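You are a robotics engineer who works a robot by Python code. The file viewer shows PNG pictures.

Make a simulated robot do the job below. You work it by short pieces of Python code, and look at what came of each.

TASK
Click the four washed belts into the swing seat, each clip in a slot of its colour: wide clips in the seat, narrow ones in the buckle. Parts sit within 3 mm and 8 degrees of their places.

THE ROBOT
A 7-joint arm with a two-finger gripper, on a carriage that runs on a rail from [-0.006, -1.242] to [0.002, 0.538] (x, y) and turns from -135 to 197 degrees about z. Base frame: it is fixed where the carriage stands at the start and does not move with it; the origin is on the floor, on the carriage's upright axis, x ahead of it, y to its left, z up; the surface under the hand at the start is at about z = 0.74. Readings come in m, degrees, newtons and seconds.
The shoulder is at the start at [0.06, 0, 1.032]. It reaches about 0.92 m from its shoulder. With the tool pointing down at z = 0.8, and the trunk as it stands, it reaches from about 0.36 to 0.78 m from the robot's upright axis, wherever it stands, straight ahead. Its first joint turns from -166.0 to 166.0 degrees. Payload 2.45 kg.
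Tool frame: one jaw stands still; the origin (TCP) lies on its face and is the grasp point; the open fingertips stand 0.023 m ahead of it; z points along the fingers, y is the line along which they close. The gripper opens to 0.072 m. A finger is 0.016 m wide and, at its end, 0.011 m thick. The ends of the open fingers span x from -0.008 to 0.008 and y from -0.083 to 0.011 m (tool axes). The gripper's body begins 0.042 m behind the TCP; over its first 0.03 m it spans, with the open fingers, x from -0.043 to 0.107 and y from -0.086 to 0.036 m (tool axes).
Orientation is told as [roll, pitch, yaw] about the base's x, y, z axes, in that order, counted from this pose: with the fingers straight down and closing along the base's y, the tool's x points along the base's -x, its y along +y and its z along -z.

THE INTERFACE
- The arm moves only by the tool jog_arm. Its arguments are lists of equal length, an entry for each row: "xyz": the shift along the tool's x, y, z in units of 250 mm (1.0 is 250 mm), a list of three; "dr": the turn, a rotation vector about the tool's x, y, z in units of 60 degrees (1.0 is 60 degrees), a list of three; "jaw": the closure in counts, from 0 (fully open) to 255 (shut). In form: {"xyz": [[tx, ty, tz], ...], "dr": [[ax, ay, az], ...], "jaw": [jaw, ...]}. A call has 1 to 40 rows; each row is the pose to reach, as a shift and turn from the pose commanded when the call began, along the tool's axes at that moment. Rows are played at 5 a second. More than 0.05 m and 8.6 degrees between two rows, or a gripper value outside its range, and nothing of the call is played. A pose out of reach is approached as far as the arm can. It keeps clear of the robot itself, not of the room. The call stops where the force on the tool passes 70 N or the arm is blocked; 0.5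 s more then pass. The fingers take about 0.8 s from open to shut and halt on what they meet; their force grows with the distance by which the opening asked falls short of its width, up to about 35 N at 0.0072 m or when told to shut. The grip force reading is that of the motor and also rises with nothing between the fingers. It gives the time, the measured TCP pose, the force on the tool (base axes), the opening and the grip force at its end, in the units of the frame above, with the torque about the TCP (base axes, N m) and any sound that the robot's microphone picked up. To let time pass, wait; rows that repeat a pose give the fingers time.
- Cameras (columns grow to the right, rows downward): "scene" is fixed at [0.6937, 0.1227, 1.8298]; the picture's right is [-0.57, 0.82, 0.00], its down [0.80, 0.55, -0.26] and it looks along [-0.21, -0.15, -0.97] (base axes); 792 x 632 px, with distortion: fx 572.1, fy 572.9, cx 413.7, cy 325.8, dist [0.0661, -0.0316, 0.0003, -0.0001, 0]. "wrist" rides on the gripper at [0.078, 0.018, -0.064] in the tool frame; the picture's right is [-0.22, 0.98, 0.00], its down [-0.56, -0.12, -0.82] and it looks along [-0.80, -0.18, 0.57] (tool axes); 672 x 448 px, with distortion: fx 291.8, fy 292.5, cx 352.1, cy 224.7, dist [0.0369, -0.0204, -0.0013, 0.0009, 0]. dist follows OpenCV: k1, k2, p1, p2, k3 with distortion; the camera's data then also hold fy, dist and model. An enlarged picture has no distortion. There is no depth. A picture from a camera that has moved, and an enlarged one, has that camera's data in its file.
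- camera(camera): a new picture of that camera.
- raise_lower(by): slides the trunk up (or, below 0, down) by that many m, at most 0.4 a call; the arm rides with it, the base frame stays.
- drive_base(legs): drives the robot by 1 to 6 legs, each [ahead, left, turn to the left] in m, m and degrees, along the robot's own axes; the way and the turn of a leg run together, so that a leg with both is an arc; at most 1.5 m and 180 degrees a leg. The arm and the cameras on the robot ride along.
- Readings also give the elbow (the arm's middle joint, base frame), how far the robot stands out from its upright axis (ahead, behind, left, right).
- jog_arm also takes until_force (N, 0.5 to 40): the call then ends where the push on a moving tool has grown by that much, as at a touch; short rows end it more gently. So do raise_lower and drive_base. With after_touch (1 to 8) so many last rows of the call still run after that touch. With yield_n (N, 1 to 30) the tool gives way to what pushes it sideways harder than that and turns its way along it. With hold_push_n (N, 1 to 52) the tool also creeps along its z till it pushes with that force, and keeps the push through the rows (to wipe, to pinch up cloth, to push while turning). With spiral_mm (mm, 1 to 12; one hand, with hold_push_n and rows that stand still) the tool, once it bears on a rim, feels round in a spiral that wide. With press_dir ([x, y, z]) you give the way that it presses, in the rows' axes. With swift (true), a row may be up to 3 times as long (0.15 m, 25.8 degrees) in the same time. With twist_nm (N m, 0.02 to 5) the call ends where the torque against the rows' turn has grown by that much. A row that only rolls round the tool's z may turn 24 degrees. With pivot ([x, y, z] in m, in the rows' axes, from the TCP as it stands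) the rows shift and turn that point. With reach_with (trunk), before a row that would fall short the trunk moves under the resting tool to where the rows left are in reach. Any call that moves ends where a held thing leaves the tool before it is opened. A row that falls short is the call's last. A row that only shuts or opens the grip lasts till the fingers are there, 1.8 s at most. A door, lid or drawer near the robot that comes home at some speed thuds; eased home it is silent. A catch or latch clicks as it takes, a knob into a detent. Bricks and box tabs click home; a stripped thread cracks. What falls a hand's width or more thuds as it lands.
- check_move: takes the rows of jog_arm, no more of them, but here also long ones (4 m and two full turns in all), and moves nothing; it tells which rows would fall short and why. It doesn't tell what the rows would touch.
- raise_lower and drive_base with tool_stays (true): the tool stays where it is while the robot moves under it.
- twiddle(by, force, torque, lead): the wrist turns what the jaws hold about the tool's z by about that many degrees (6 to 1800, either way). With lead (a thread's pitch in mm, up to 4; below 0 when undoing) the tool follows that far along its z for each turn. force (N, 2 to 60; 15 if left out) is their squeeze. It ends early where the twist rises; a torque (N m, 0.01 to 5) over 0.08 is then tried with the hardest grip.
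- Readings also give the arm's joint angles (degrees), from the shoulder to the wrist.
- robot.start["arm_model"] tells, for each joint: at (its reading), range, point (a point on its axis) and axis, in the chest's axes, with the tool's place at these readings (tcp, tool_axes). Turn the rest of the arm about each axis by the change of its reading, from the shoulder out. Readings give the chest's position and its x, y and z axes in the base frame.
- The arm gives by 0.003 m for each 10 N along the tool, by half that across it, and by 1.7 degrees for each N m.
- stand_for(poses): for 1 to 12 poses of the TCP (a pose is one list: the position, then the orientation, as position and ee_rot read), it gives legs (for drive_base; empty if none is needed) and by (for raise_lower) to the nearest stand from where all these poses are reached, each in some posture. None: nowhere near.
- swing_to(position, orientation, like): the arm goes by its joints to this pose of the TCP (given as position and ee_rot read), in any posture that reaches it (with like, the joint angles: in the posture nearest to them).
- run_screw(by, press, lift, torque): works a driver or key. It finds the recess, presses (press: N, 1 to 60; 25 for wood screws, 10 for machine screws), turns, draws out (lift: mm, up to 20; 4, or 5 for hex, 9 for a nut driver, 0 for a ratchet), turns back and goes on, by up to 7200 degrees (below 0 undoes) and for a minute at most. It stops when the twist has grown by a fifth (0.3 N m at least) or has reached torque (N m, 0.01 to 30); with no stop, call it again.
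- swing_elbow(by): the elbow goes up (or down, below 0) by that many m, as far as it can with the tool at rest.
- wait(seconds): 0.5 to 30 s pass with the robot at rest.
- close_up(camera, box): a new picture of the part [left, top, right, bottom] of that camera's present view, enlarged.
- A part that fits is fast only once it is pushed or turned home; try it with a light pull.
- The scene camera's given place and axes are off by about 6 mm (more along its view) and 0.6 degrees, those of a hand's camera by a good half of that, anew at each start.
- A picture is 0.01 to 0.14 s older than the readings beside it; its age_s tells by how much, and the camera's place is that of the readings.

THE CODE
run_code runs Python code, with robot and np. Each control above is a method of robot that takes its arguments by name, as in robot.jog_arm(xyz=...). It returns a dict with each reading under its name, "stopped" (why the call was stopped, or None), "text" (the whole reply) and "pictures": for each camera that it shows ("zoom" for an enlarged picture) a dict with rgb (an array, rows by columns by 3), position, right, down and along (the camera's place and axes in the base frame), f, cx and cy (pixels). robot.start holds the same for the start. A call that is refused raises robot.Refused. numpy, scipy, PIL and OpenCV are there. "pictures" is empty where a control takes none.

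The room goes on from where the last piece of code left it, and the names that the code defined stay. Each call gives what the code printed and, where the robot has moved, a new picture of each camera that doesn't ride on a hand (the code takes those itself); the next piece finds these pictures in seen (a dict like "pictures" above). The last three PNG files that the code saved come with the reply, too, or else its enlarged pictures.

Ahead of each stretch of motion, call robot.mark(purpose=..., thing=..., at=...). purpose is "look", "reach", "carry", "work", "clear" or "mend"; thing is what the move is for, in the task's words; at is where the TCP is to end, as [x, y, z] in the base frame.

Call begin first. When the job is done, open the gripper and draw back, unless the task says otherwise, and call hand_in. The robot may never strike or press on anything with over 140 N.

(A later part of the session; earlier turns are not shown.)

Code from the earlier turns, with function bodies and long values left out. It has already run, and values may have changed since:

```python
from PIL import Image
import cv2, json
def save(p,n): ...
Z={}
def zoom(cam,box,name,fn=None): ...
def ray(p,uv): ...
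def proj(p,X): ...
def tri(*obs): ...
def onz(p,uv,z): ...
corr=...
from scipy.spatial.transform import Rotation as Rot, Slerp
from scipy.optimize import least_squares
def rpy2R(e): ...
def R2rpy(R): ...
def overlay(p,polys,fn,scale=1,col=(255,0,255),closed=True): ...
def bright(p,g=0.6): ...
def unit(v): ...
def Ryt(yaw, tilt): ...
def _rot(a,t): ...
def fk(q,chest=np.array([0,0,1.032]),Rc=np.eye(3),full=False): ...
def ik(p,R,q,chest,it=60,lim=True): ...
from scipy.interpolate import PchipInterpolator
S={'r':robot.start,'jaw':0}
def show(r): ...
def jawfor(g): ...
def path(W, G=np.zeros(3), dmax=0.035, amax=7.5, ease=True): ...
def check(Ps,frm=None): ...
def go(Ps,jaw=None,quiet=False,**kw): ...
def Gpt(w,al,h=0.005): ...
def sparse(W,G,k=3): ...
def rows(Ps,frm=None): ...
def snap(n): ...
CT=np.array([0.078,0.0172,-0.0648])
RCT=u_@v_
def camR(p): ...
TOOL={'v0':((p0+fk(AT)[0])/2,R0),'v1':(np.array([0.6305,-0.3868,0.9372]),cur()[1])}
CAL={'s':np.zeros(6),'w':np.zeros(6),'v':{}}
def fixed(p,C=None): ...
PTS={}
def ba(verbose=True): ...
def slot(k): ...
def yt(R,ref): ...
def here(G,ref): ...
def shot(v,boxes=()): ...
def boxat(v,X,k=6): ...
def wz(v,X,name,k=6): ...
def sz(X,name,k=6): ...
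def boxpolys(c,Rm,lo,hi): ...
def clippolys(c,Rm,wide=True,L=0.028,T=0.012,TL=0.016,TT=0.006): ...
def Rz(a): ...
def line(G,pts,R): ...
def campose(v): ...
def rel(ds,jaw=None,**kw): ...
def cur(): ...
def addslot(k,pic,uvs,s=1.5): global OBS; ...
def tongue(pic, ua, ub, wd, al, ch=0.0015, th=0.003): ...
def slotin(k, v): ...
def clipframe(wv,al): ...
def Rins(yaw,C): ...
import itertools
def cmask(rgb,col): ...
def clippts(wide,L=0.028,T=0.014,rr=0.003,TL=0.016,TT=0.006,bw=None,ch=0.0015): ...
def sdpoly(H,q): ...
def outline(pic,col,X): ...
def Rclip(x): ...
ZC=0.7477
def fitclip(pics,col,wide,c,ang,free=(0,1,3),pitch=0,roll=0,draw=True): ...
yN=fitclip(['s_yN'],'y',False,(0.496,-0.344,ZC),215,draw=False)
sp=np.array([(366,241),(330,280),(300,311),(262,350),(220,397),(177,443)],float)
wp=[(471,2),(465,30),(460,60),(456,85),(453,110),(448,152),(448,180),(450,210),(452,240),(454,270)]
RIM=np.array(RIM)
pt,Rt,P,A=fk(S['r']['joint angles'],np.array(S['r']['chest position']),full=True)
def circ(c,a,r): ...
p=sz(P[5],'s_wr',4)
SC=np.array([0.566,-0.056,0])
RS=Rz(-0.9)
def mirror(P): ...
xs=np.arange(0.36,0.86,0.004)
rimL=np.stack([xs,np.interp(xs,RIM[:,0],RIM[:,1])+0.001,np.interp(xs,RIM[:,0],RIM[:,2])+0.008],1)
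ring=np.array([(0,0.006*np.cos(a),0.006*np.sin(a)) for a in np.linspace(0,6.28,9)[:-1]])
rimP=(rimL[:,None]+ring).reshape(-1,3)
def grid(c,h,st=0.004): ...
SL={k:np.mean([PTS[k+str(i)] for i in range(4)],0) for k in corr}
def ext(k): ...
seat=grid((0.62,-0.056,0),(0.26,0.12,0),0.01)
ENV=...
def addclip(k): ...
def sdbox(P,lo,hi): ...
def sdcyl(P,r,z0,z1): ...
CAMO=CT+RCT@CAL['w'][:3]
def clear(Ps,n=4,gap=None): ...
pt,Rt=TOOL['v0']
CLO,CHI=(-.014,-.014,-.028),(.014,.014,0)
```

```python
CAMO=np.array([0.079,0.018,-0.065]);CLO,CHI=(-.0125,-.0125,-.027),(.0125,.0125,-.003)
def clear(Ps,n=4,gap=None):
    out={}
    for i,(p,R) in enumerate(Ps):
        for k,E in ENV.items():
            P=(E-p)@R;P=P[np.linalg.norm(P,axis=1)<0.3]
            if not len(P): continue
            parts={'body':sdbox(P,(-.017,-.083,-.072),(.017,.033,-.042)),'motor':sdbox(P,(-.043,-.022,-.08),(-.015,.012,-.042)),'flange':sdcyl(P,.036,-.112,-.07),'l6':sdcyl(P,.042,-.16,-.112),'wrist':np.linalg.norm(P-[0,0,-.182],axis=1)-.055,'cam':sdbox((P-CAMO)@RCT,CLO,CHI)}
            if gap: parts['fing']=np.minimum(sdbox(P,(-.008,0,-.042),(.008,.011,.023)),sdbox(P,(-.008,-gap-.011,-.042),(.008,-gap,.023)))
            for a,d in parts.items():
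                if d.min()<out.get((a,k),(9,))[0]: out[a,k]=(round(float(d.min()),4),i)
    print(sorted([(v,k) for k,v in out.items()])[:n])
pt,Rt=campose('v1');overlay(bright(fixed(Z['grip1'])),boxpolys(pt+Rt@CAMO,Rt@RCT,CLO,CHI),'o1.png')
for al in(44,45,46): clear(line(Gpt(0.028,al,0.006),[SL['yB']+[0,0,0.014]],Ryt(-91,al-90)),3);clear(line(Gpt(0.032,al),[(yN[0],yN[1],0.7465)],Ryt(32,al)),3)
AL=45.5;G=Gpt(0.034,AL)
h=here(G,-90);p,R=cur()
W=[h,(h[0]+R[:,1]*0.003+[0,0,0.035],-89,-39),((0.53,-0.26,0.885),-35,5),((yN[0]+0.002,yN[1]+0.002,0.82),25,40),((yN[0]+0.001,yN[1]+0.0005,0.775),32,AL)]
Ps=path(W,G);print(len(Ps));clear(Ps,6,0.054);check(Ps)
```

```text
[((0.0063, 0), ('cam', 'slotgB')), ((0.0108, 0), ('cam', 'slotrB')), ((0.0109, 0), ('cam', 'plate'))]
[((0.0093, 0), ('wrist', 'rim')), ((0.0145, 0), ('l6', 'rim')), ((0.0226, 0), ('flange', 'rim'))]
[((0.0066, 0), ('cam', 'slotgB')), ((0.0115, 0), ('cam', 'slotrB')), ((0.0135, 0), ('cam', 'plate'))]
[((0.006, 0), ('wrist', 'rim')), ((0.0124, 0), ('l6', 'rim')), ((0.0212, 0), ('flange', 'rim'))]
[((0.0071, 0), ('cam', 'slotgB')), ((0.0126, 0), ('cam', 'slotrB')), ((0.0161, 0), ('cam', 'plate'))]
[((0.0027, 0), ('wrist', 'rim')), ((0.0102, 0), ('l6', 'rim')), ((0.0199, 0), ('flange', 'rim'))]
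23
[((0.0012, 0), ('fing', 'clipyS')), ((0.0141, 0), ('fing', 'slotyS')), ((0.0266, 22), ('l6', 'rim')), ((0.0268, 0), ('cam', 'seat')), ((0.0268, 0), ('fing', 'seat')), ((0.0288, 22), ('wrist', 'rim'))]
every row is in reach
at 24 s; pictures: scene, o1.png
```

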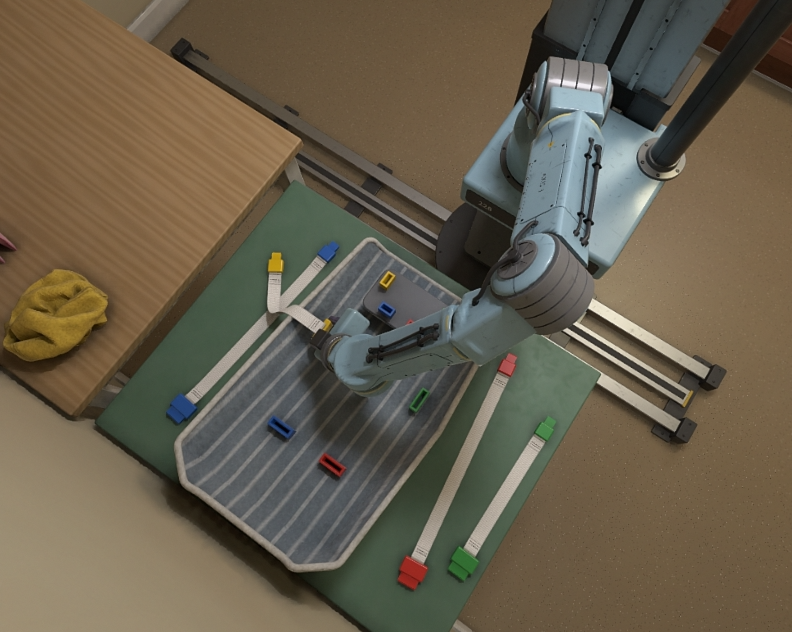

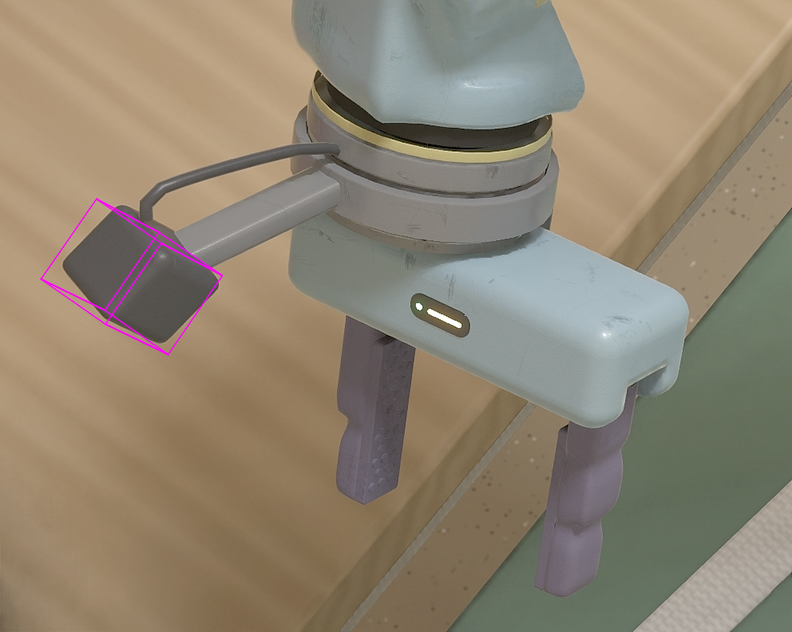

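```python
def release(gap,thing):
    p,R=cur();robot.mark(purpose='clear',thing=thing,at=list(p+R[:,1]*0.002))
    return rel([(0,0,-0.0015),np.array([0,0,-0.001])+R[:,1]*0.002],jaw=jawfor(gap),quiet=True)
release(0.055,'wide clip of the yellow belt');show(S['r'])
AL=44.5;G=Gpt(0.034,AL);h=here(G,-90);p,R=cur()
robot.mark(purpose='reach',thing='narrow clip of the yellow belt',at=list(np.array([yN[0],yN[1],0.7465])-Ryt(32,AL)@G))
W=[h,(h[0]+R[:,1]*0.001+[0,0,0.035],-89,-39),((0.53,-0.26,0.885),-35,5),((yN[0]+0.002,yN[1]+0.002,0.82),25,40),((yN[0]+0.001,yN[1]+0.0005,0.77),32,AL)]
Ps=path(W,G);n=len(Ps)
r=go(Ps,jaw=np.interp(range(n),[0,6,14,n],[jawfor(.055)]*2+[jawfor(.042)]*2))
shot('v9');wz('v9',yN[:3],'c',3);x=fitclip(['v9_c'],'y',False,yN[:3],213);print(here(G,30))
```

```text
{'stopped': None, 'time_s': 24.6, 'position': [0.5902, -0.1512, 0.8225], 'ee_rot': [-1.9, -40.3, -89.2], 'ft_force': [0.4, 0.1, 0.4], 'moment': [0.01, 0.01, 0.02], 'finger_gap': 0.0545, 'finger_force': 0.1, 'joint angles': [-23.3, 64.2, -41.5, 98.1, -16.0, 32.2, 90.0], 'chest position': [-0.0004, -0.001, 1.0322]}
{"joints allow a turn about the tool's z of": [160.0, -290.0]}
{'stopped': None, 'time_s': 29.7, 'position': [0.5002, -0.3229, 0.7845], 'ee_rot': [0.4, 44.4, 32.3], 'ft_force': [0.3, -0.1, -1.0], 'moment': [0.02, 0.02, -0.02], 'finger_gap': 0.0412, 'finger_force': 0.1, 'joint angles': [27.6, 66.8, 4.4, 78.3, -66.8, 83.7, -53.2], 'chest position': [-0.0004, -0.001, 1.0323]}
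{"joints allow a turn about the tool's z of": [310.0, -120.0]}
cam in tool [ 0.078   0.0172 -0.0648] [-0.7985 -0.1781  0.5751]
clip [ 0.4998 -0.3428  0.7477] yaw,pitch,roll [212.8   0.    0. ] med 1.2
(array([ 0.4979, -0.3426,  0.7688]), np.float64(32.187804779323756), np.float64(44.342582050804296))
at 30 s; pictures: scene, v9.png, v9_c.png
```

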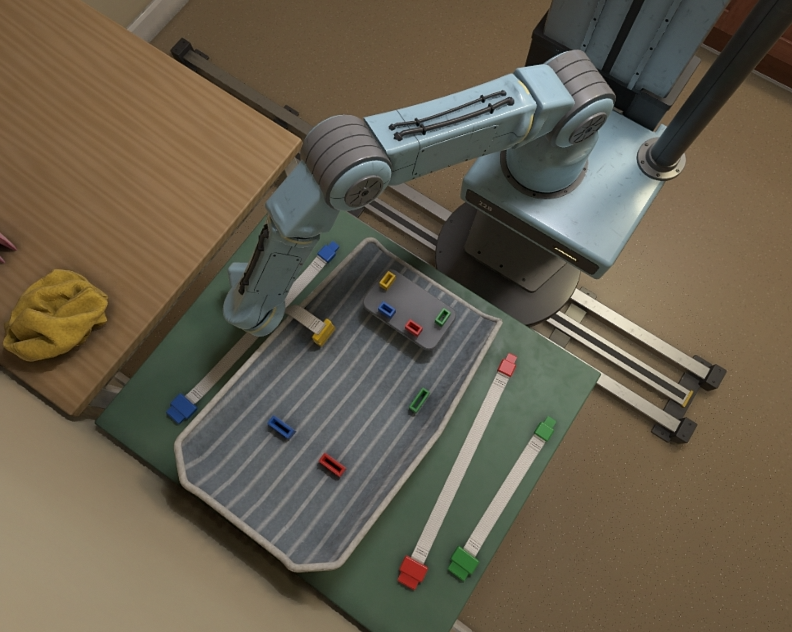

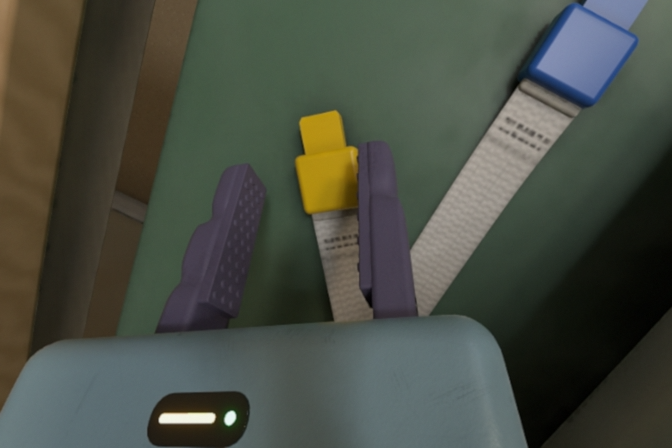

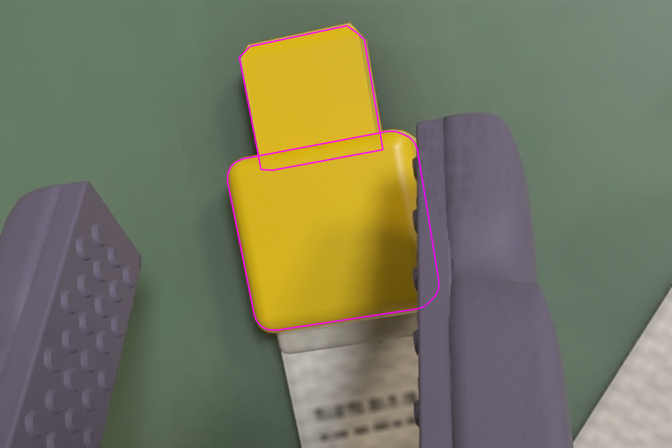

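```python
def grab(c,Rg,G,wd,nrm=(0,0,1),f=6):
    nrm=np.array(nrm,float);p,R=cur();h=(p+R@G-c)@nrm
    hs=[z for z in(0.032,0.027,0.022,0.017,0.012,0.007,0.003,0.001,0) if z<h-0.002]
    r=go(line(G,[c+nrm*z for z in hs],Rg),until_force=f)
    if r['stopped']: print('STOPPED',cur()[0]+cur()[1]@G-c);return False
    d=-Rg[:,1]*(-G[1]-wd/2-0.0005)
    r=rel([d,d],jaw=[jawfor(wd+0.004),255]);return True
ok=grab(np.array([x[0],x[1],0.7465]),Ryt(32.6,AL),G,0.028)
shot('v10');wz('v10',x[:3],'c',3);x=fitclip(['v10_c'],'y',False,x[:3],213,free=(0,1,2,3));print(here(G,30))
```

```text
{'stopped': None, 'time_s': 31.2, 'position': [0.5014, -0.3225, 0.7614], 'ee_rot': [-0.1, 44.5, 32.8], 'ft_force': [0.0, 0.6, -0.4], 'moment': [0.0, 0.0, 0.0], 'finger_gap': 0.0412, 'finger_force': 0.0, 'joint angles': [27.3, 69.3, 4.2, 77.4, -67.2, 81.5, -51.4], 'chest position': [-0.0003, -0.001, 1.0323]}
{"joints allow a turn about the tool's z of": [310.0, -120.0]}
{'stopped': None, 'time_s': 31.9, 'position': [0.5029, -0.3239, 0.7619], 'ee_rot': [-0.2, 44.5, 32.8], 'ft_force': [0.1, 0.0, 0.6], 'moment': [-0.03, 0.01, 0.01], 'finger_gap': 0.028, 'finger_force': 35.2, 'joint angles': [27.2, 69.5, 4.1, 76.7, -67.2, 81.9, -51.9], 'chest position': [-0.0004, -0.001, 1.0323]}
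{"joints allow a turn about the tool's z of": [310.0, -120.0]}
cam in tool [ 0.078   0.0172 -0.0648] [-0.7984 -0.1782  0.5751]
clip [ 0.499  -0.3432  0.7481] yaw,pitch,roll [213.4   0.    0. ] med 0.57
(array([ 0.5005, -0.345 ,  0.7459]), np.float64(32.62326284906715), np.float64(44.43609787424191))
at 32 s; pictures: scene, v10.png, v10_c.png
```

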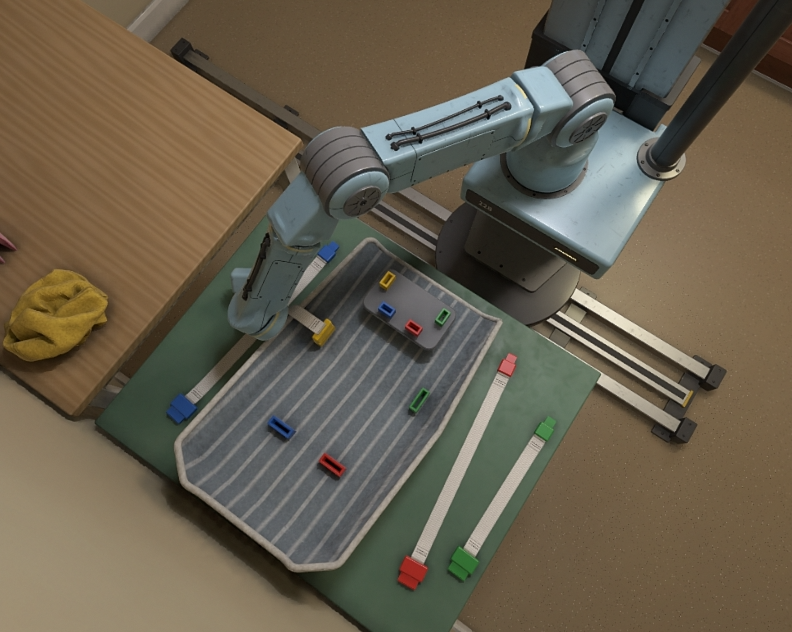

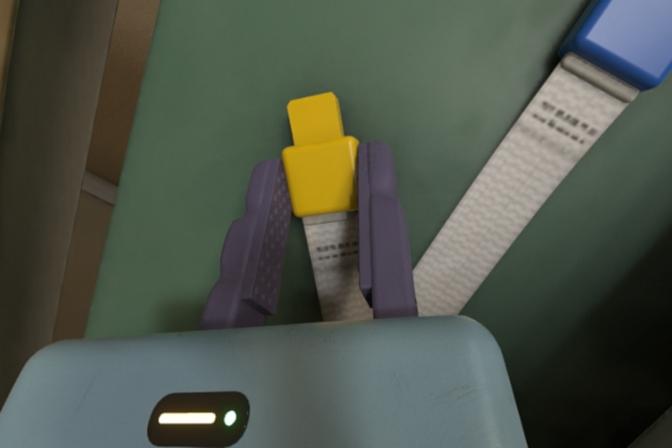

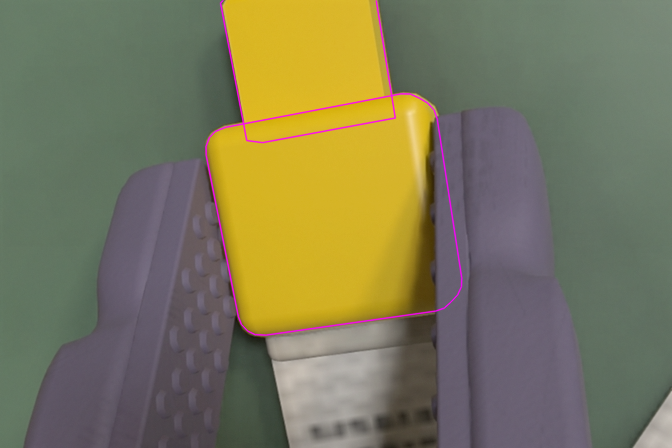

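```python
def inhand(v,col,wide,x,free=(0,1,3)):
    wz(v,x[:3]+Rclip(x)[:,0]*0.008,'c',3);x=fitclip([v+'_c'],col,wide,x[:3],x[3],free=free,pitch=x[4],roll=x[5])
    p,R=campose(v);Rc=Rclip(x);t=R.T@Rc[:,0];y=R.T@Rc[:,1];y*=np.sign(y[1])
    tip=R.T@(x[:3]+Rc[:,0]*0.0293-p);print('tip',tip,'alpha',np.degrees(np.arctan2(t[2],t[0])),'y',y)
    return tip,np.stack([t,y,np.cross(t,y)],1)
TIP,C=inhand('v10','y',False,x,free=(0,1,2,3))
Ri=Rins(-91,C);print(R2rpy(Ri));e=R2rpy(Ri)
h=here(TIP,30);T=SL['yB']
W=[h,(h[0]+[0,0,0.04],31,42),((0.445,-0.27,0.865),-20,0),(T+[0,-0.008,0.04],-87,-43),(T+[0,0,0.010],e[2],e[1])]
Ps=path(W,TIP,dmax=0.03);print(len(Ps));clear(Ps,6,0.028);check(Ps+line(TIP,[T+[0,0,-0.022]],Ri))
```

```text
clip [ 0.4989 -0.3432  0.7483] yaw,pitch,roll [213.4   0.    0. ] med 0.5
tip [ 0.0183 -0.0149  0.0385] alpha 44.438601929250396 y [0.01   0.9999 0.0048]
[  0.8551 -45.5582 -91.8157]
24
[((0.0108, 0), ('fing', 'table')), ((0.0177, 0), ('wrist', 'rim')), ((0.0202, 0), ('l6', 'rim')), ((0.0252, 23), ('cam', 'slotgB')), ((0.0269, 0), ('flange', 'rim')), ((0.0282, 23), ('fing', 'slotyB'))]
every row is in reach
at 32 s; pictures: scene, v10_c.png
```

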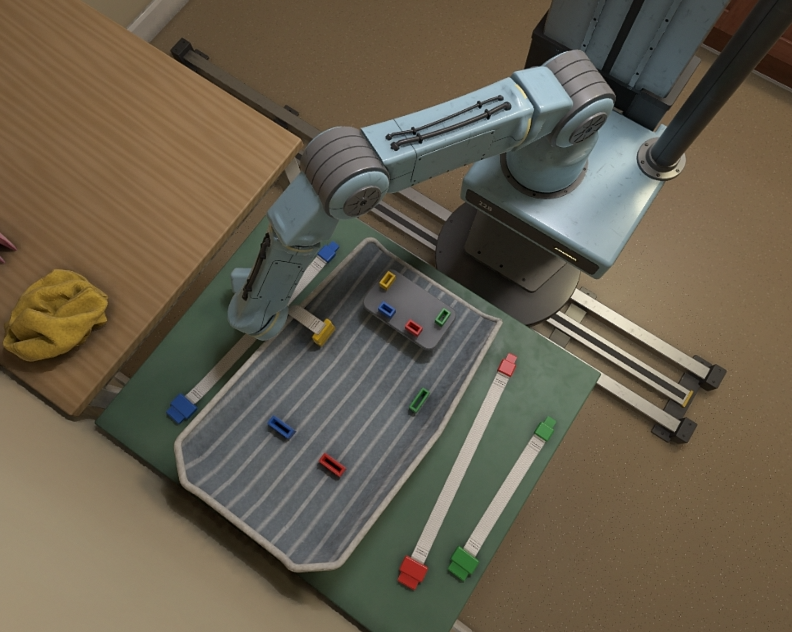

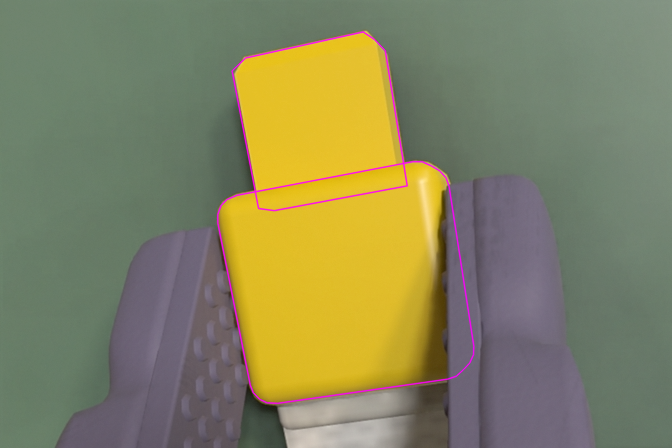

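```python
robot.mark(purpose='carry',thing='narrow clip of the yellow belt',at=list(T+[0,0,-0.016]-Ri@TIP))
Ps[-1]=line(TIP,[T+[0,0,0.010]],Ri)[0]
r=go(Ps);shot('v11');p=wz('v11',T+[0,0,0.012],'s',3);print(here(TIP,-90))
print(proj(fixed(p),np.array([PTS['yB'+str(i)] for i in range(4)])).round(1).tolist())
sz((0.48,-0.18,0.84),'s11',4)
```

```text
{'stopped': None, 'time_s': 37.3, 'position': [0.4375, -0.1036, 0.8939], 'ee_rot': [0.5, -45.4, -91.6], 'ft_force': [-0.2, 0.2, -0.1], 'moment': [0.0, -0.02, 0.0], 'finger_gap': 0.0275, 'finger_force': 35.3, 'joint angles': [-48.9, 57.7, -60.1, 130.8, 2.2, 18.4, 83.9], 'chest position': [0.001, -0.0013, 1.031]}
{"joints allow a turn about the tool's z of": [180.0, -320.0]}
cam in tool [ 0.078   0.0172 -0.0648] [-0.7984 -0.1781  0.5751]
(array([ 0.4216, -0.1153,  0.8533]), np.float64(-91.61376073148759), np.float64(-45.577551437523795))
[[235.9, 160.8], [186.1, 129.3], [419.0, 70.9], [441.9, 112.3]]
at 37 s; pictures: scene, v11.png, v11_s.png, s11.png
```

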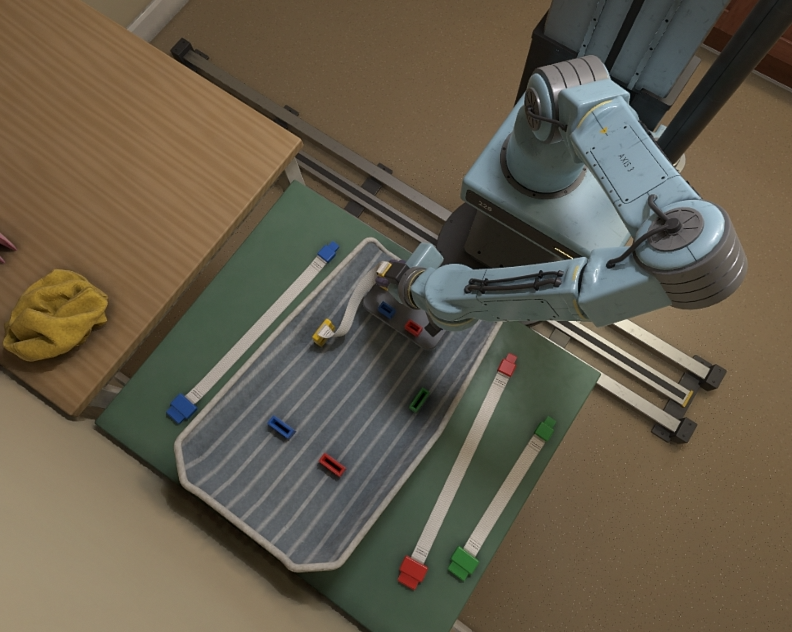

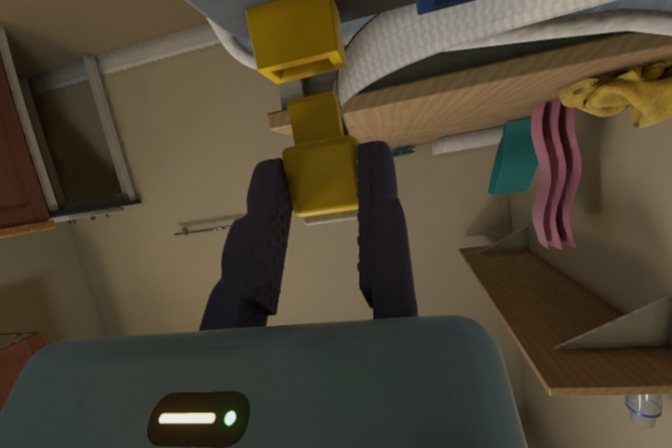

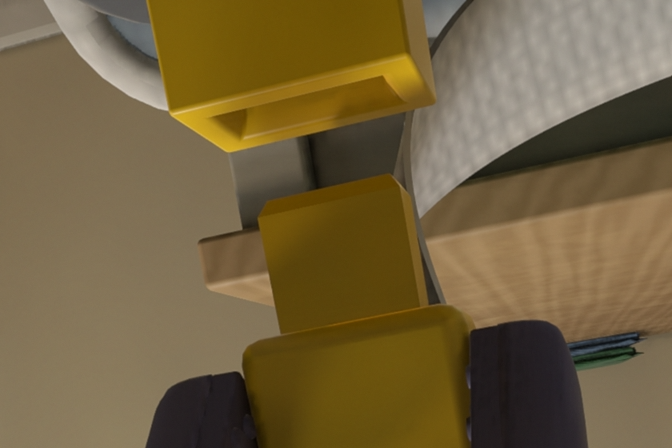

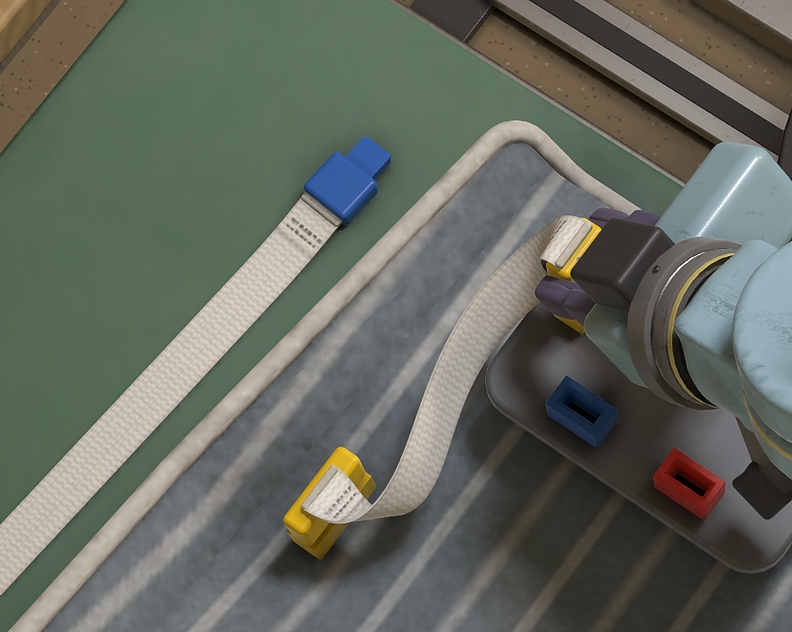

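```python
addslot('yB','v11_s',[(228,153),(168,113),(411,56),(437,103)],1.2)
sd=ba(False);slot('yB');top=slotin('yB','v11');print(top,CAL['v']['v11'])
print(tongue('v11_s',(258,216),(401,189),0.018,44.4),TIP)
def slotfit(pic,k,uvs,ang=-0.9):
    P=fixed(Z[pic],{'w':CAL['w'],'v':{}});a,b=ext(k);M=np.array([(-a,-b,0),(-a,b,0),(a,b,0),(a,-b,0)])@Rz(ang).T;ii=[i for i in range(4) if uvs[i] is not None]
    s=least_squares(lambda v:(proj(P,SL[k]+v*1e-3+M[ii])-np.array([uvs[i] for i in ii])).ravel(),np.zeros(3));print('res',s.fun.round(1));return SL[k]+s.x*1e-3
print(slotfit('v11_s','yB',[(228,153),(168,113),(411,56),(437,103)]),here(TIP,-90))
```

```text
cost 30.10535516684454 n 107 scene [-0.0027  0.0026 -0.0154  0.0055  0.008   0.0087] wrist [-0.0027 -0.0012  0.0049 -0.0042 -0.0031 -0.0028] sd [0.0004 0.0006 0.0007 0.0014 0.0015 0.002 ] pad [ 0.0005 -0.0011]
yB [ 0.4215 -0.1154  0.844 ] ex [ 0.0284 -0.0007 -0.    ] ey [0.0003 0.0164 0.0001] sd [0.0006 0.0008 0.0006]
[ 0.4211 -0.1148  0.8435] [ 0.0006  0.0003  0.0006 -0.0002  0.0002  0.0001]
(array([ 0.0177, -0.0146,  0.039 ]), array([-0.0002,  0.018 , -0.0001])) [ 0.0183 -0.0149  0.0385]
res [-0.8 -0.6  0.7  1.3 -0.4 -1.   0.4  0.3]
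[ 0.4217 -0.1126  0.8443] (array([ 0.4216, -0.1153,  0.8533]), np.float64(-91.61376073148759), np.float64(-45.577551437523795))
at 37 s; pictures: none, as the robot has not moved
```

```python
def insert(top,Ri,TIP,thing):
    robot.mark(purpose='work',thing=thing,at=list(top+[0,0,-0.016]-Ri@TIP))
    dep=lambda:cur()[0]+cur()[1]@TIP-top
    h=dep()[2]
    r=go(line(TIP,[top+[0,0,z] for z in(0.012,0.009,0.006,0.003,0.0005,-0.002,-0.0045,-0.007) if z<h-0.001],Ri),until_force=7,quiet=True)
    print('entry',dep(),r['ft_force'],r['stopped'])
    if r['stopped']: return False
    d=0.0215+dep()[2]
    r=rel([(0,0,-z) for z in np.linspace(0,d,8)[1:]],until_force=25,quiet=True);print('press',dep(),r['ft_force'],r['moment'],r['stopped'],'heard',r.get('heard'))
    if 'snap' not in str(r.get('heard')): return False
    u=(r['ft_force'][2]+6.5)*0.00036
    r=rel([(0,0,u*k) for k in(0.45,0.85,1,1,1)],quiet=True);print('pull',dep(),r['ft_force'],r.get('mean force'),r.get('heard'));return True
top=np.array([0.4213,-0.1143,0.8438]);TIP=np.array([0.018,-0.0147,0.0387])
print(insert(top,Ri,TIP,'narrow clip of the yellow belt'))
shot('v12');wz('v12',top+[0,0,0.008],'s',3);show(S['r'])
```

```text
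entry [ 0.0012 -0.0006 -0.0058] [-2.2, -0.5, -0.5] None
press [ 0.0008 -0.002  -0.0143] [-4.3, 1.5, 24.5] [-0.27, 0.39, -0.06] None heard snap
pull [ 0.0009 -0.0001 -0.011 ] [-3.4, 0.8, -1.4] [-4.33, 1.16, -1.69] pop
True
cam in tool [ 0.0779  0.0172 -0.0649] [-0.7986 -0.1782  0.575 ]
{'stopped': None, 'time_s': 41.7, 'position': [0.4378, -0.1004, 0.8729], 'ee_rot': [0.7, -45.3, -91.9], 'ft_force': [-3.4, 0.8, -1.4], 'moment': [0.08, 0.12, -0.06], 'finger_gap': 0.0275, 'finger_force': 34.9, 'joint angles': [-47.6, 60.0, -57.6, 130.5, 4.6, 16.4, 85.2], 'chest position': [0.0001, -0.0002, 1.0307]}
{'mean force': [-4.33, 1.16, -1.69], "joints allow a turn about the tool's z of": [170.0, -320.0], 'heard': 'pop'}
at 42 s; pictures: scene, v12.png, v12_s.png
```

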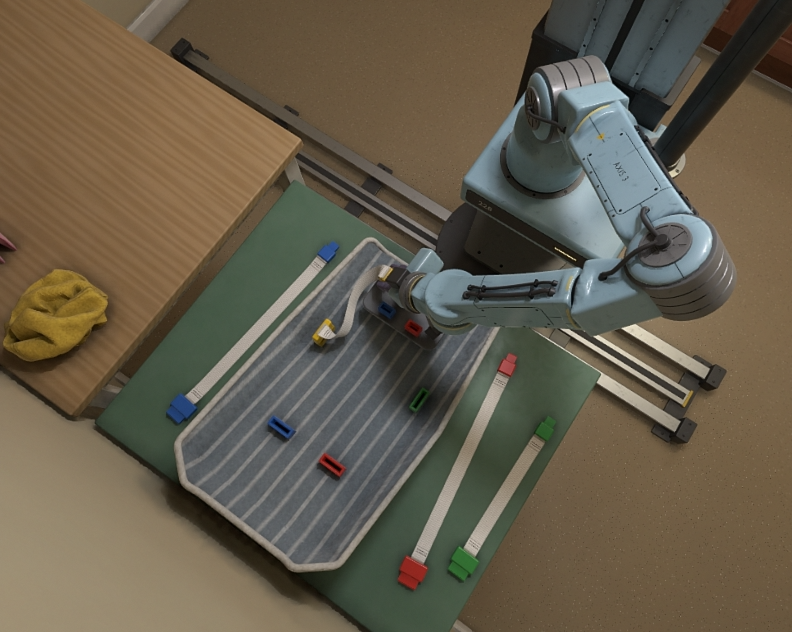

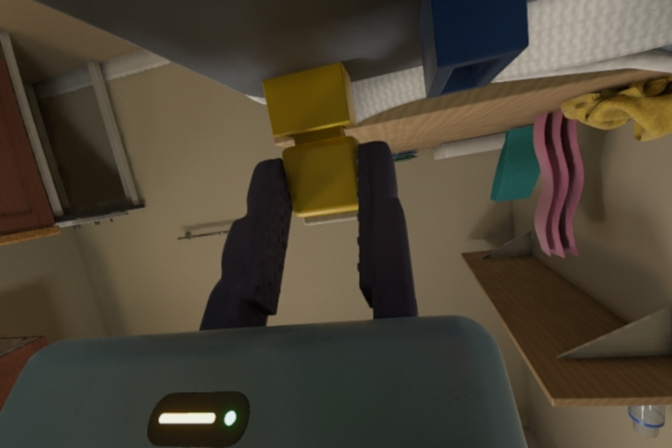

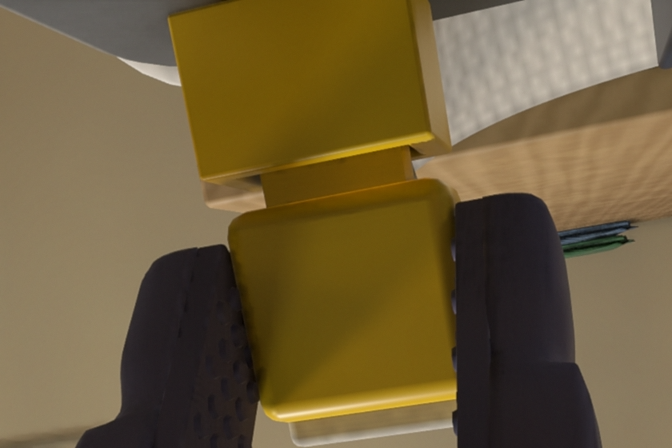

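```python
def insert(top,Ri,TIP,thing,purpose='work'):
    robot.mark(purpose=purpose,thing=thing,at=list(top+[0,0,-0.016]-Ri@TIP))
    dep=lambda:cur()[0]+cur()[1]@TIP-top
    h=dep()[2]
    r=go(line(TIP,[top+[0,0,z] for z in(0.012,0.009,0.006,0.003,0.0005,-0.002,-0.0045,-0.007) if z<h-0.001],Ri),until_force=7,quiet=True)
    print('entry',dep(),r['ft_force'],r['stopped'])
    if r['stopped']: return False
    F=np.array(r['ft_force'][:2]);lat=np.where(np.abs(F)>1.5,F*0.00022,0)
    r=rel([(lat[0],lat[1],-z) for z in np.linspace(0,0.015,8)[1:]],until_force=25,quiet=True);print('press',dep(),r['ft_force'],r['moment'],r['stopped'],'heard',r.get('heard'))
    if 'snap' not in str(r.get('heard')): return False
    return pull(dep)
def pull(dep):
    r=S['r'];u=r['ft_force'][2]*0.00029+0.0013
    r=rel([(0,0,u*k) for k in(0.55,1,1,1)],quiet=True);print('pull',dep(),r['ft_force'],r.get('mean force'),r.get('heard'))
    f=r['mean force'][2]
    if f>-3.2 and not r.get('heard'):
        r=rel([(0,0,(f+5)*0.0003)]*3,quiet=True);print('pull',dep(),r['ft_force'],r.get('mean force'),r.get('heard'))
    return r['mean force'][2]<-3 and not r.get('heard')
robot.mark(purpose='mend',thing='narrow clip of the yellow belt',at=list(top+[0,0,0.003]-Ri@TIP))
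top=top+[-0.0006,0,0]
r=go(line(TIP,[top+[0,0,z] for z in(-0.006,-0.001,0.003)],Ri))
print(insert(top,Ri,TIP,'narrow clip of the yellow belt'))
shot('v12');wz('v12',top+[0,0,0.008],'s',3);show(S['r'])
```

```text
{'stopped': None, 'time_s': 43.3, 'position': [0.4378, -0.1009, 0.8887], 'ee_rot': [0.9, -45.5, -91.9], 'ft_force': [0.3, 0.8, 0.2], 'moment': [0.01, 0.01, 0.02], 'finger_gap': 0.0275, 'finger_force': 34.6, 'joint angles': [-48.8, 58.4, -59.6, 130.9, 3.5, 17.5, 84.1], 'chest position': [0.0003, -0.0002, 1.0307]}
{"joints allow a turn about the tool's z of": [180.0, -320.0]}
entry [-0.0003 -0.0016 -0.0079] [1.5, -0.1, 0.3] None
press [ 0.0008 -0.0009 -0.0145] [0.7, -1.0, 1.3] [-0.04, -0.03, 0.06] stopped in row 7: the force on the tool changed by as much as was asked; the commanded pose now lies on the row's line, as far along as the tool got heard snap
pull [ 0.0013 -0.0005 -0.0155] [3.8, -0.6, -5.0] [3.55, -0.19, -4.4] None
True
cam in tool [ 0.078   0.0172 -0.0648] [-0.7985 -0.1782  0.5751]
{'stopped': None, 'time_s': 48.3, 'position': [0.4368, -0.0993, 0.8694], 'ee_rot': [0.8, -45.8, -91.0], 'ft_force': [3.8, -0.6, -5.0], 'moment': [-0.32, -0.07, 0.32], 'finger_gap': 0.0275, 'finger_force': 35.3, 'joint angles': [-48.1, 60.7, -57.5, 131.0, 5.4, 14.9, 85.2], 'chest position': [0.0006, -0.0002, 1.0307]}
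{'mean force': [3.55, -0.19, -4.4], "joints allow a turn about the tool's z of": [170.0, -320.0]}
at 48 s; pictures: scene, v12.png, v12_s.png
```

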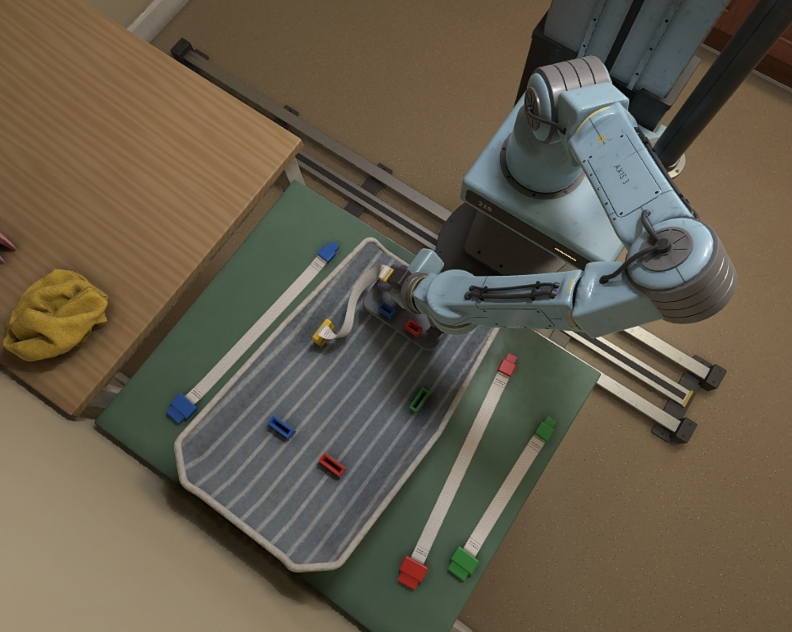

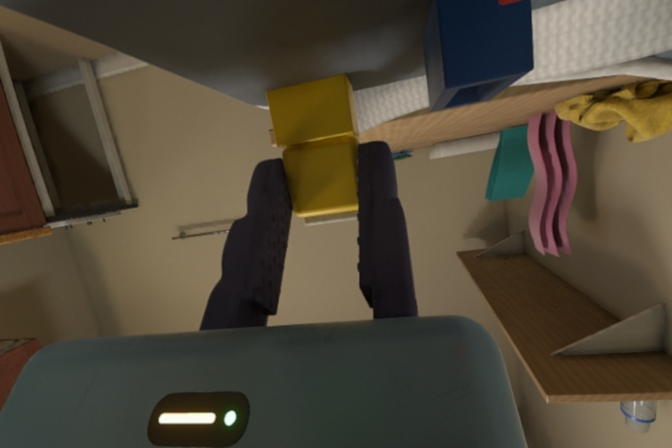

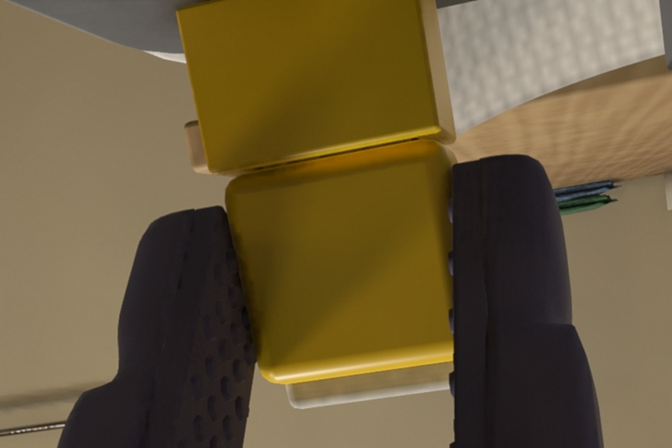

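```python
r=rel([(0.0006,0,0.0009)]*3)
```

```text
{'stopped': None, 'time_s': 49.0, 'position': [0.4368, -0.0993, 0.8695], 'ee_rot': [0.8, -45.7, -91.0], 'ft_force': [0.4, -0.9, -9.3], 'moment': [-0.24, -0.09, 0.38], 'finger_gap': 0.0275, 'finger_force': 34.6, 'joint angles': [-48.0, 60.6, -57.5, 131.1, 5.4, 14.9, 85.1], 'chest position': [0.0006, -0.0003, 1.0306]}
{'mean force': [0.61, -0.31, -8.31], "joints allow a turn about the tool's z of": [170.0, -320.0]}
at 49 s; pictures: scene
```

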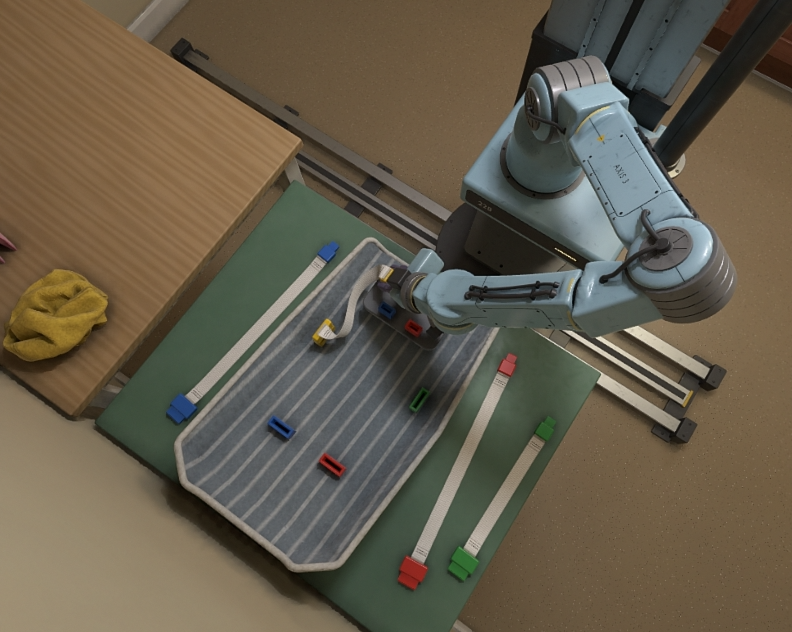

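```python
SL={k:np.mean([PTS[k+str(i)] for i in range(4)],0) for k in corr}
SL['gB']=np.mean([onz(fixed(Z['buckle']),u,0.8441) for u in[(529,316),(563,338),(521,397),(487,374)]],0);print(SL)
def addclip(k): ENV['clip'+k]=np.vstack([grid(SL[k]+[0,0,0.013],tuple(a if a>0.01 else 0.006 for a in ext(k))+(0.013,),0.003),grid(SL[k]+[0,0,0.03],tuple(0.012 if a>0.01 else 0.003 for a in ext(k))+(0.002,),0.003)])
addclip('yS');addclip('yB');addclip('bB');addclip('bS')
CL={}
for k,pic,c,a in(('bW','yb_wide',(0.818,-0.31),-5),('bN','yb_narrow',(0.422,-0.275),175),('rW','rg_wide',(0.812,0.2),8),('gW','rg_wide',(0.75,0.267),0),('rN','rg_narrow',(0.42,0.15),188),('gN','rg_narrow',(0.483,0.27),180)):
    print(k);CL[k]=fitclip([pic],k[0],k[1]=='W',c+(ZC,),a,draw=k in('gW','rN','bW'))
for al in(42,45,48,51,54):
    print(al);clear(line(Gpt(0.0294,al,0.007),[SL['gB']+[0,0,0.0135]],Ryt(89,al-90)),4)
clear(line(Gpt(0.044,50,0.007),[SL['gS']+[0,0,0.0135]],Ryt(89,-40)),4)
```

```text
{'yB': array([ 0.4215, -0.1154,  0.844 ]), 'bB': array([ 0.4693, -0.0843,  0.8441]), 'rB': array([ 0.4699, -0.0245,  0.8442]), 'yS': array([ 0.5638, -0.1659,  0.7941]), 'gS': array([0.5677, 0.0546, 0.7939]), 'bS': array([ 0.7452, -0.1138,  0.8495]), 'rS': array([ 0.747 , -0.0036,  0.8495]), 'gB': array([0.4241, 0.0087, 0.8441])}
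bW
clip [ 0.8191 -0.3121  0.7477] yaw,pitch,roll [-5.7  0.   0. ] med 0.4
bN
clip [ 0.4191 -0.2725  0.7477] yaw,pitch,roll [174.5   0.    0. ] med 0.42
rW
clip [0.8149 0.2074 0.7477] yaw,pitch,roll [7. 0. 0.] med 0.54
gW
clip [0.7527 0.2748 0.7477] yaw,pitch,roll [-1.2  0.   0. ] med 0.69
rN
clip [0.4151 0.158  0.7477] yaw,pitch,roll [187.3   0.    0. ] med 0.74
gN
clip [0.4796 0.2793 0.7477] yaw,pitch,roll [179.1   0.    0. ] med 0.67
42
[((0.0046, 0), ('cam', 'plate')), ((0.0052, 0), ('cam', 'clipyB')), ((0.0071, 0), ('cam', 'slotyB')), ((0.0195, 0), ('body', 'clipbB'))]
45
[((0.0053, 0), ('cam', 'clipyB')), ((0.008, 0), ('cam', 'slotyB')), ((0.0122, 0), ('cam', 'plate')), ((0.0235, 0), ('body', 'clipbB'))]
48
[((0.0058, 0), ('cam', 'clipyB')), ((0.0099, 0), ('cam', 'slotyB')), ((0.02, 0), ('cam', 'plate')), ((0.0274, 0), ('body', 'clipbB'))]
51
[((0.0065, 0), ('cam', 'clipyB')), ((0.0146, 0), ('cam', 'slotyB')), ((0.0279, 0), ('cam', 'plate')), ((0.0311, 0), ('body', 'clipbB'))]
54
[((0.0074, 0), ('cam', 'clipyB')), ((0.0205, 0), ('cam', 'slotyB')), ((0.0346, 0), ('body', 'clipbB')), ((0.0356, 0), ('cam', 'plate'))]
[((0.0212, 0), ('cam', 'plate')), ((0.0249, 0), ('cam', 'seat')), ((0.0271, 0), ('body', 'plate')), ((0.0346, 0), ('body', 'slotrB'))]
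at 49 s; pictures: yb_wide.png, rg_wide.png, rg_narrow.png
```

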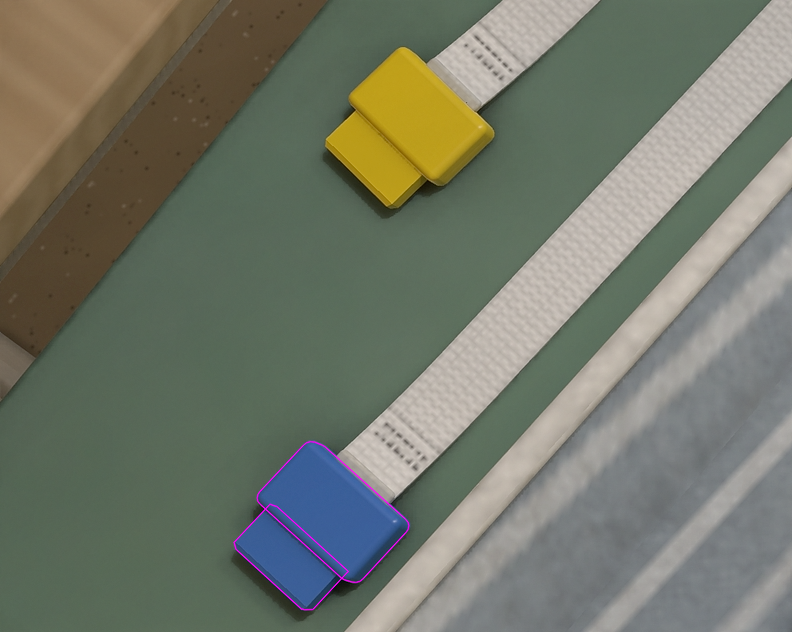

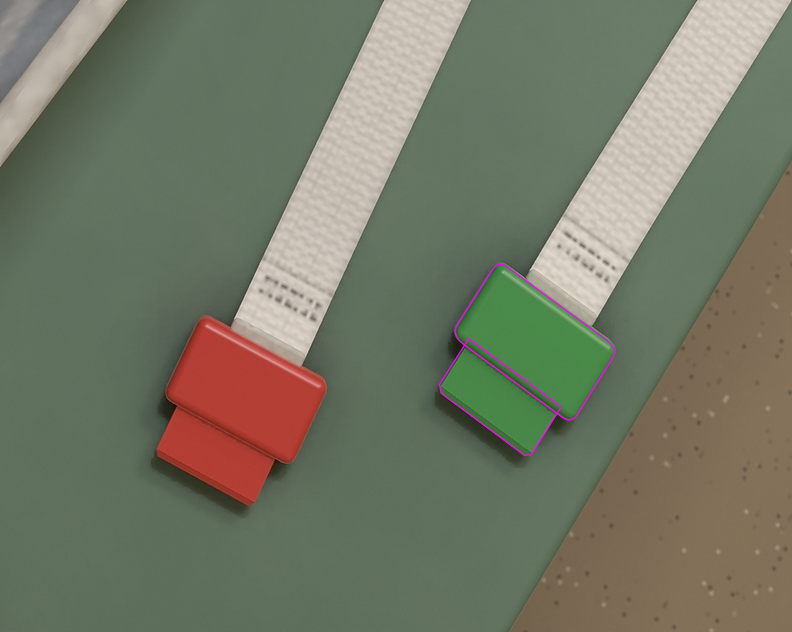

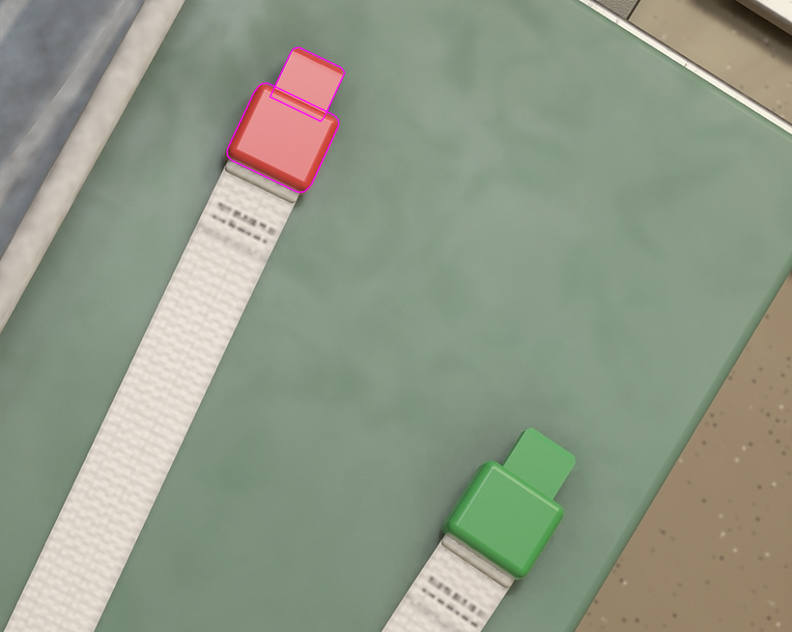

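```python
del ENV['clipbB'],ENV['clipbS']
def R3(yaw,tilt,roll): return Ryt(yaw,tilt)@Rz(roll)
def path(W,G=np.zeros(3),dmax=0.035,amax=7.5,ease=True):
    A=np.array([np.r_[w[0],w[1],w[2],w[3] if len(w)>3 else 0] for w in W],float)
    d=[max(np.linalg.norm(b[:3]-a[:3])/dmax,np.linalg.norm(b[3:]-a[3:])/amax,1e-3) for a,b in zip(A[:-1],A[1:])]
    u=np.r_[0,np.cumsum(d)];f=PchipInterpolator(u,A);U=np.linspace(0,u[-1],300)
    def pose(v): R=R3(*v[3:]);return v[:3]-R@G,R
    Ps=[pose(v) for v in f(U)]
    c=np.r_[0,np.cumsum([max(np.linalg.norm(b[0]-a[0])/dmax,np.degrees(Rot.from_matrix(b[1]@a[1].T).magnitude())/amax,1e-9) for a,b in zip(Ps[:-1],Ps[1:])])]
    n=int(np.ceil(c[-1]+(1.8 if ease else 0)));v=np.ones(n)
    if ease and n>=4: v[0]=v[-1]=0.35;v[1]=v[-2]=0.75
    return [pose(f(np.interp(x,c,U))) for x in np.cumsum(v)/v.sum()*c[-1]]
def thin(P,k=4): return P[k-1::k]+([P[-1]] if len(P)%k else [])
AL=50;G=Gpt(0.05,AL);h=here(G,-90);c=CL['bW'][:3]
W1=lambda h:[h,(h[0]+[0.001,0.008,0.04],-92,-44),((0.62,-0.27,0.94),-150,25),(c+[-0.02,-0.003,0.09],-184,49),(c+[0,0,0.022],-185.7,AL)]
P1=path(W1(h),G);print(len(P1));clear(P1,5,0.05)
P2=line(G,[c+[0,0,-0.001]],Ryt(-185.7,AL));clear(P2)
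T=SL['bS']+[0,0,0.03]
P3=path([(c,-5.7,50,180),(c+[-0.005,-0.01,0.06],-7,50,178),((0.765,-0.43,1.02),-15,52,140),((0.775,-0.24,0.99),-6,47,60),(T+[0.02,-0.025,0.05],-1,41,8),(T+[0,0,0.01],-0.9,40,0)],G)
P3=path([(w[0],w[1],-w[2],w[3]) for w in[(c,-5.7,50,180),(c+[-0.005,-0.01,0.06],-7,50,178),((0.765,-0.43,1.02),-15,52,140),((0.775,-0.24,0.99),-6,47,60),(T+[0.02,-0.025,0.05],-1,41,8),(T+[0,0,0.01],-0.9,40,0)]],G)
print(len(P3));clear(P3,5);clear(line(G,[T+[0,0,-0.016]],Ryt(-0.9,-40)))
check(thin(P1,3)+P2+thin(P3,3))
g=Gpt(0.034,42);n=np.array([0.545,-0.335,0.7465]);B=SL['bB']+[0,0,0.03]
P4=path([(T,-1,-40),(T+[-0.02,0,0.05],0,-38),((0.6,-0.29,0.92),8,10),(n,15,42)],g)
P5=path([(n,15,42,0),(n+[-0.03,0,0.08],15,42,5),((0.46,-0.25,0.92),10,45,60),(B+[-0.02,-0.03,0.05],0,48,165),(B,-1,48,180)],g)
check(thin(P1)+P2+thin(P3)+thin(P4)+thin(P5));clear(P4);clear(P5)
```

```text
24
[((0.0008, 0), ('fing', 'clipyB')), ((0.0124, 0), ('cam', 'slotgB')), ((0.013, 0), ('fing', 'slotyB')), ((0.0189, 0), ('cam', 'slotrB')), ((0.0212, 0), ('fing', 'slotbB'))]
[((0.0162, 0), ('motor', 'table')), ((0.0361, 0), ('body', 'table')), ((0.0396, 0), ('flange', 'table')), ((0.0405, 0), ('wrist', 'rim'))]
32
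[((0.0292, 0), ('motor', 'table')), ((0.031, 2), ('body', 'rim')), ((0.0458, 0), ('wrist', 'rim')), ((0.0491, 0), ('body', 'table')), ((0.0527, 0), ('flange', 'table'))]
[((0.0586, 0), ('body', 'rim')), ((0.0662, 0), ('body', 'slotbS')), ((0.0664, 0), ('cam', 'seat')), ((0.0712, 0), ('motor', 'slotbS'))]
every row is in reach
every row is in reach
[((0.015, 15), ('wrist', 'rim')), ((0.0233, 15), ('l6', 'rim')), ((0.0259, 15), ('motor', 'table')), ((0.0303, 15), ('flange', 'rim'))]
[((0.0227, 0), ('wrist', 'rim')), ((0.0273, 0), ('l6', 'rim')), ((0.0333, 0), ('flange', 'rim')), ((0.0371, 0), ('motor', 'table'))]
at 49 s; pictures: scene
```

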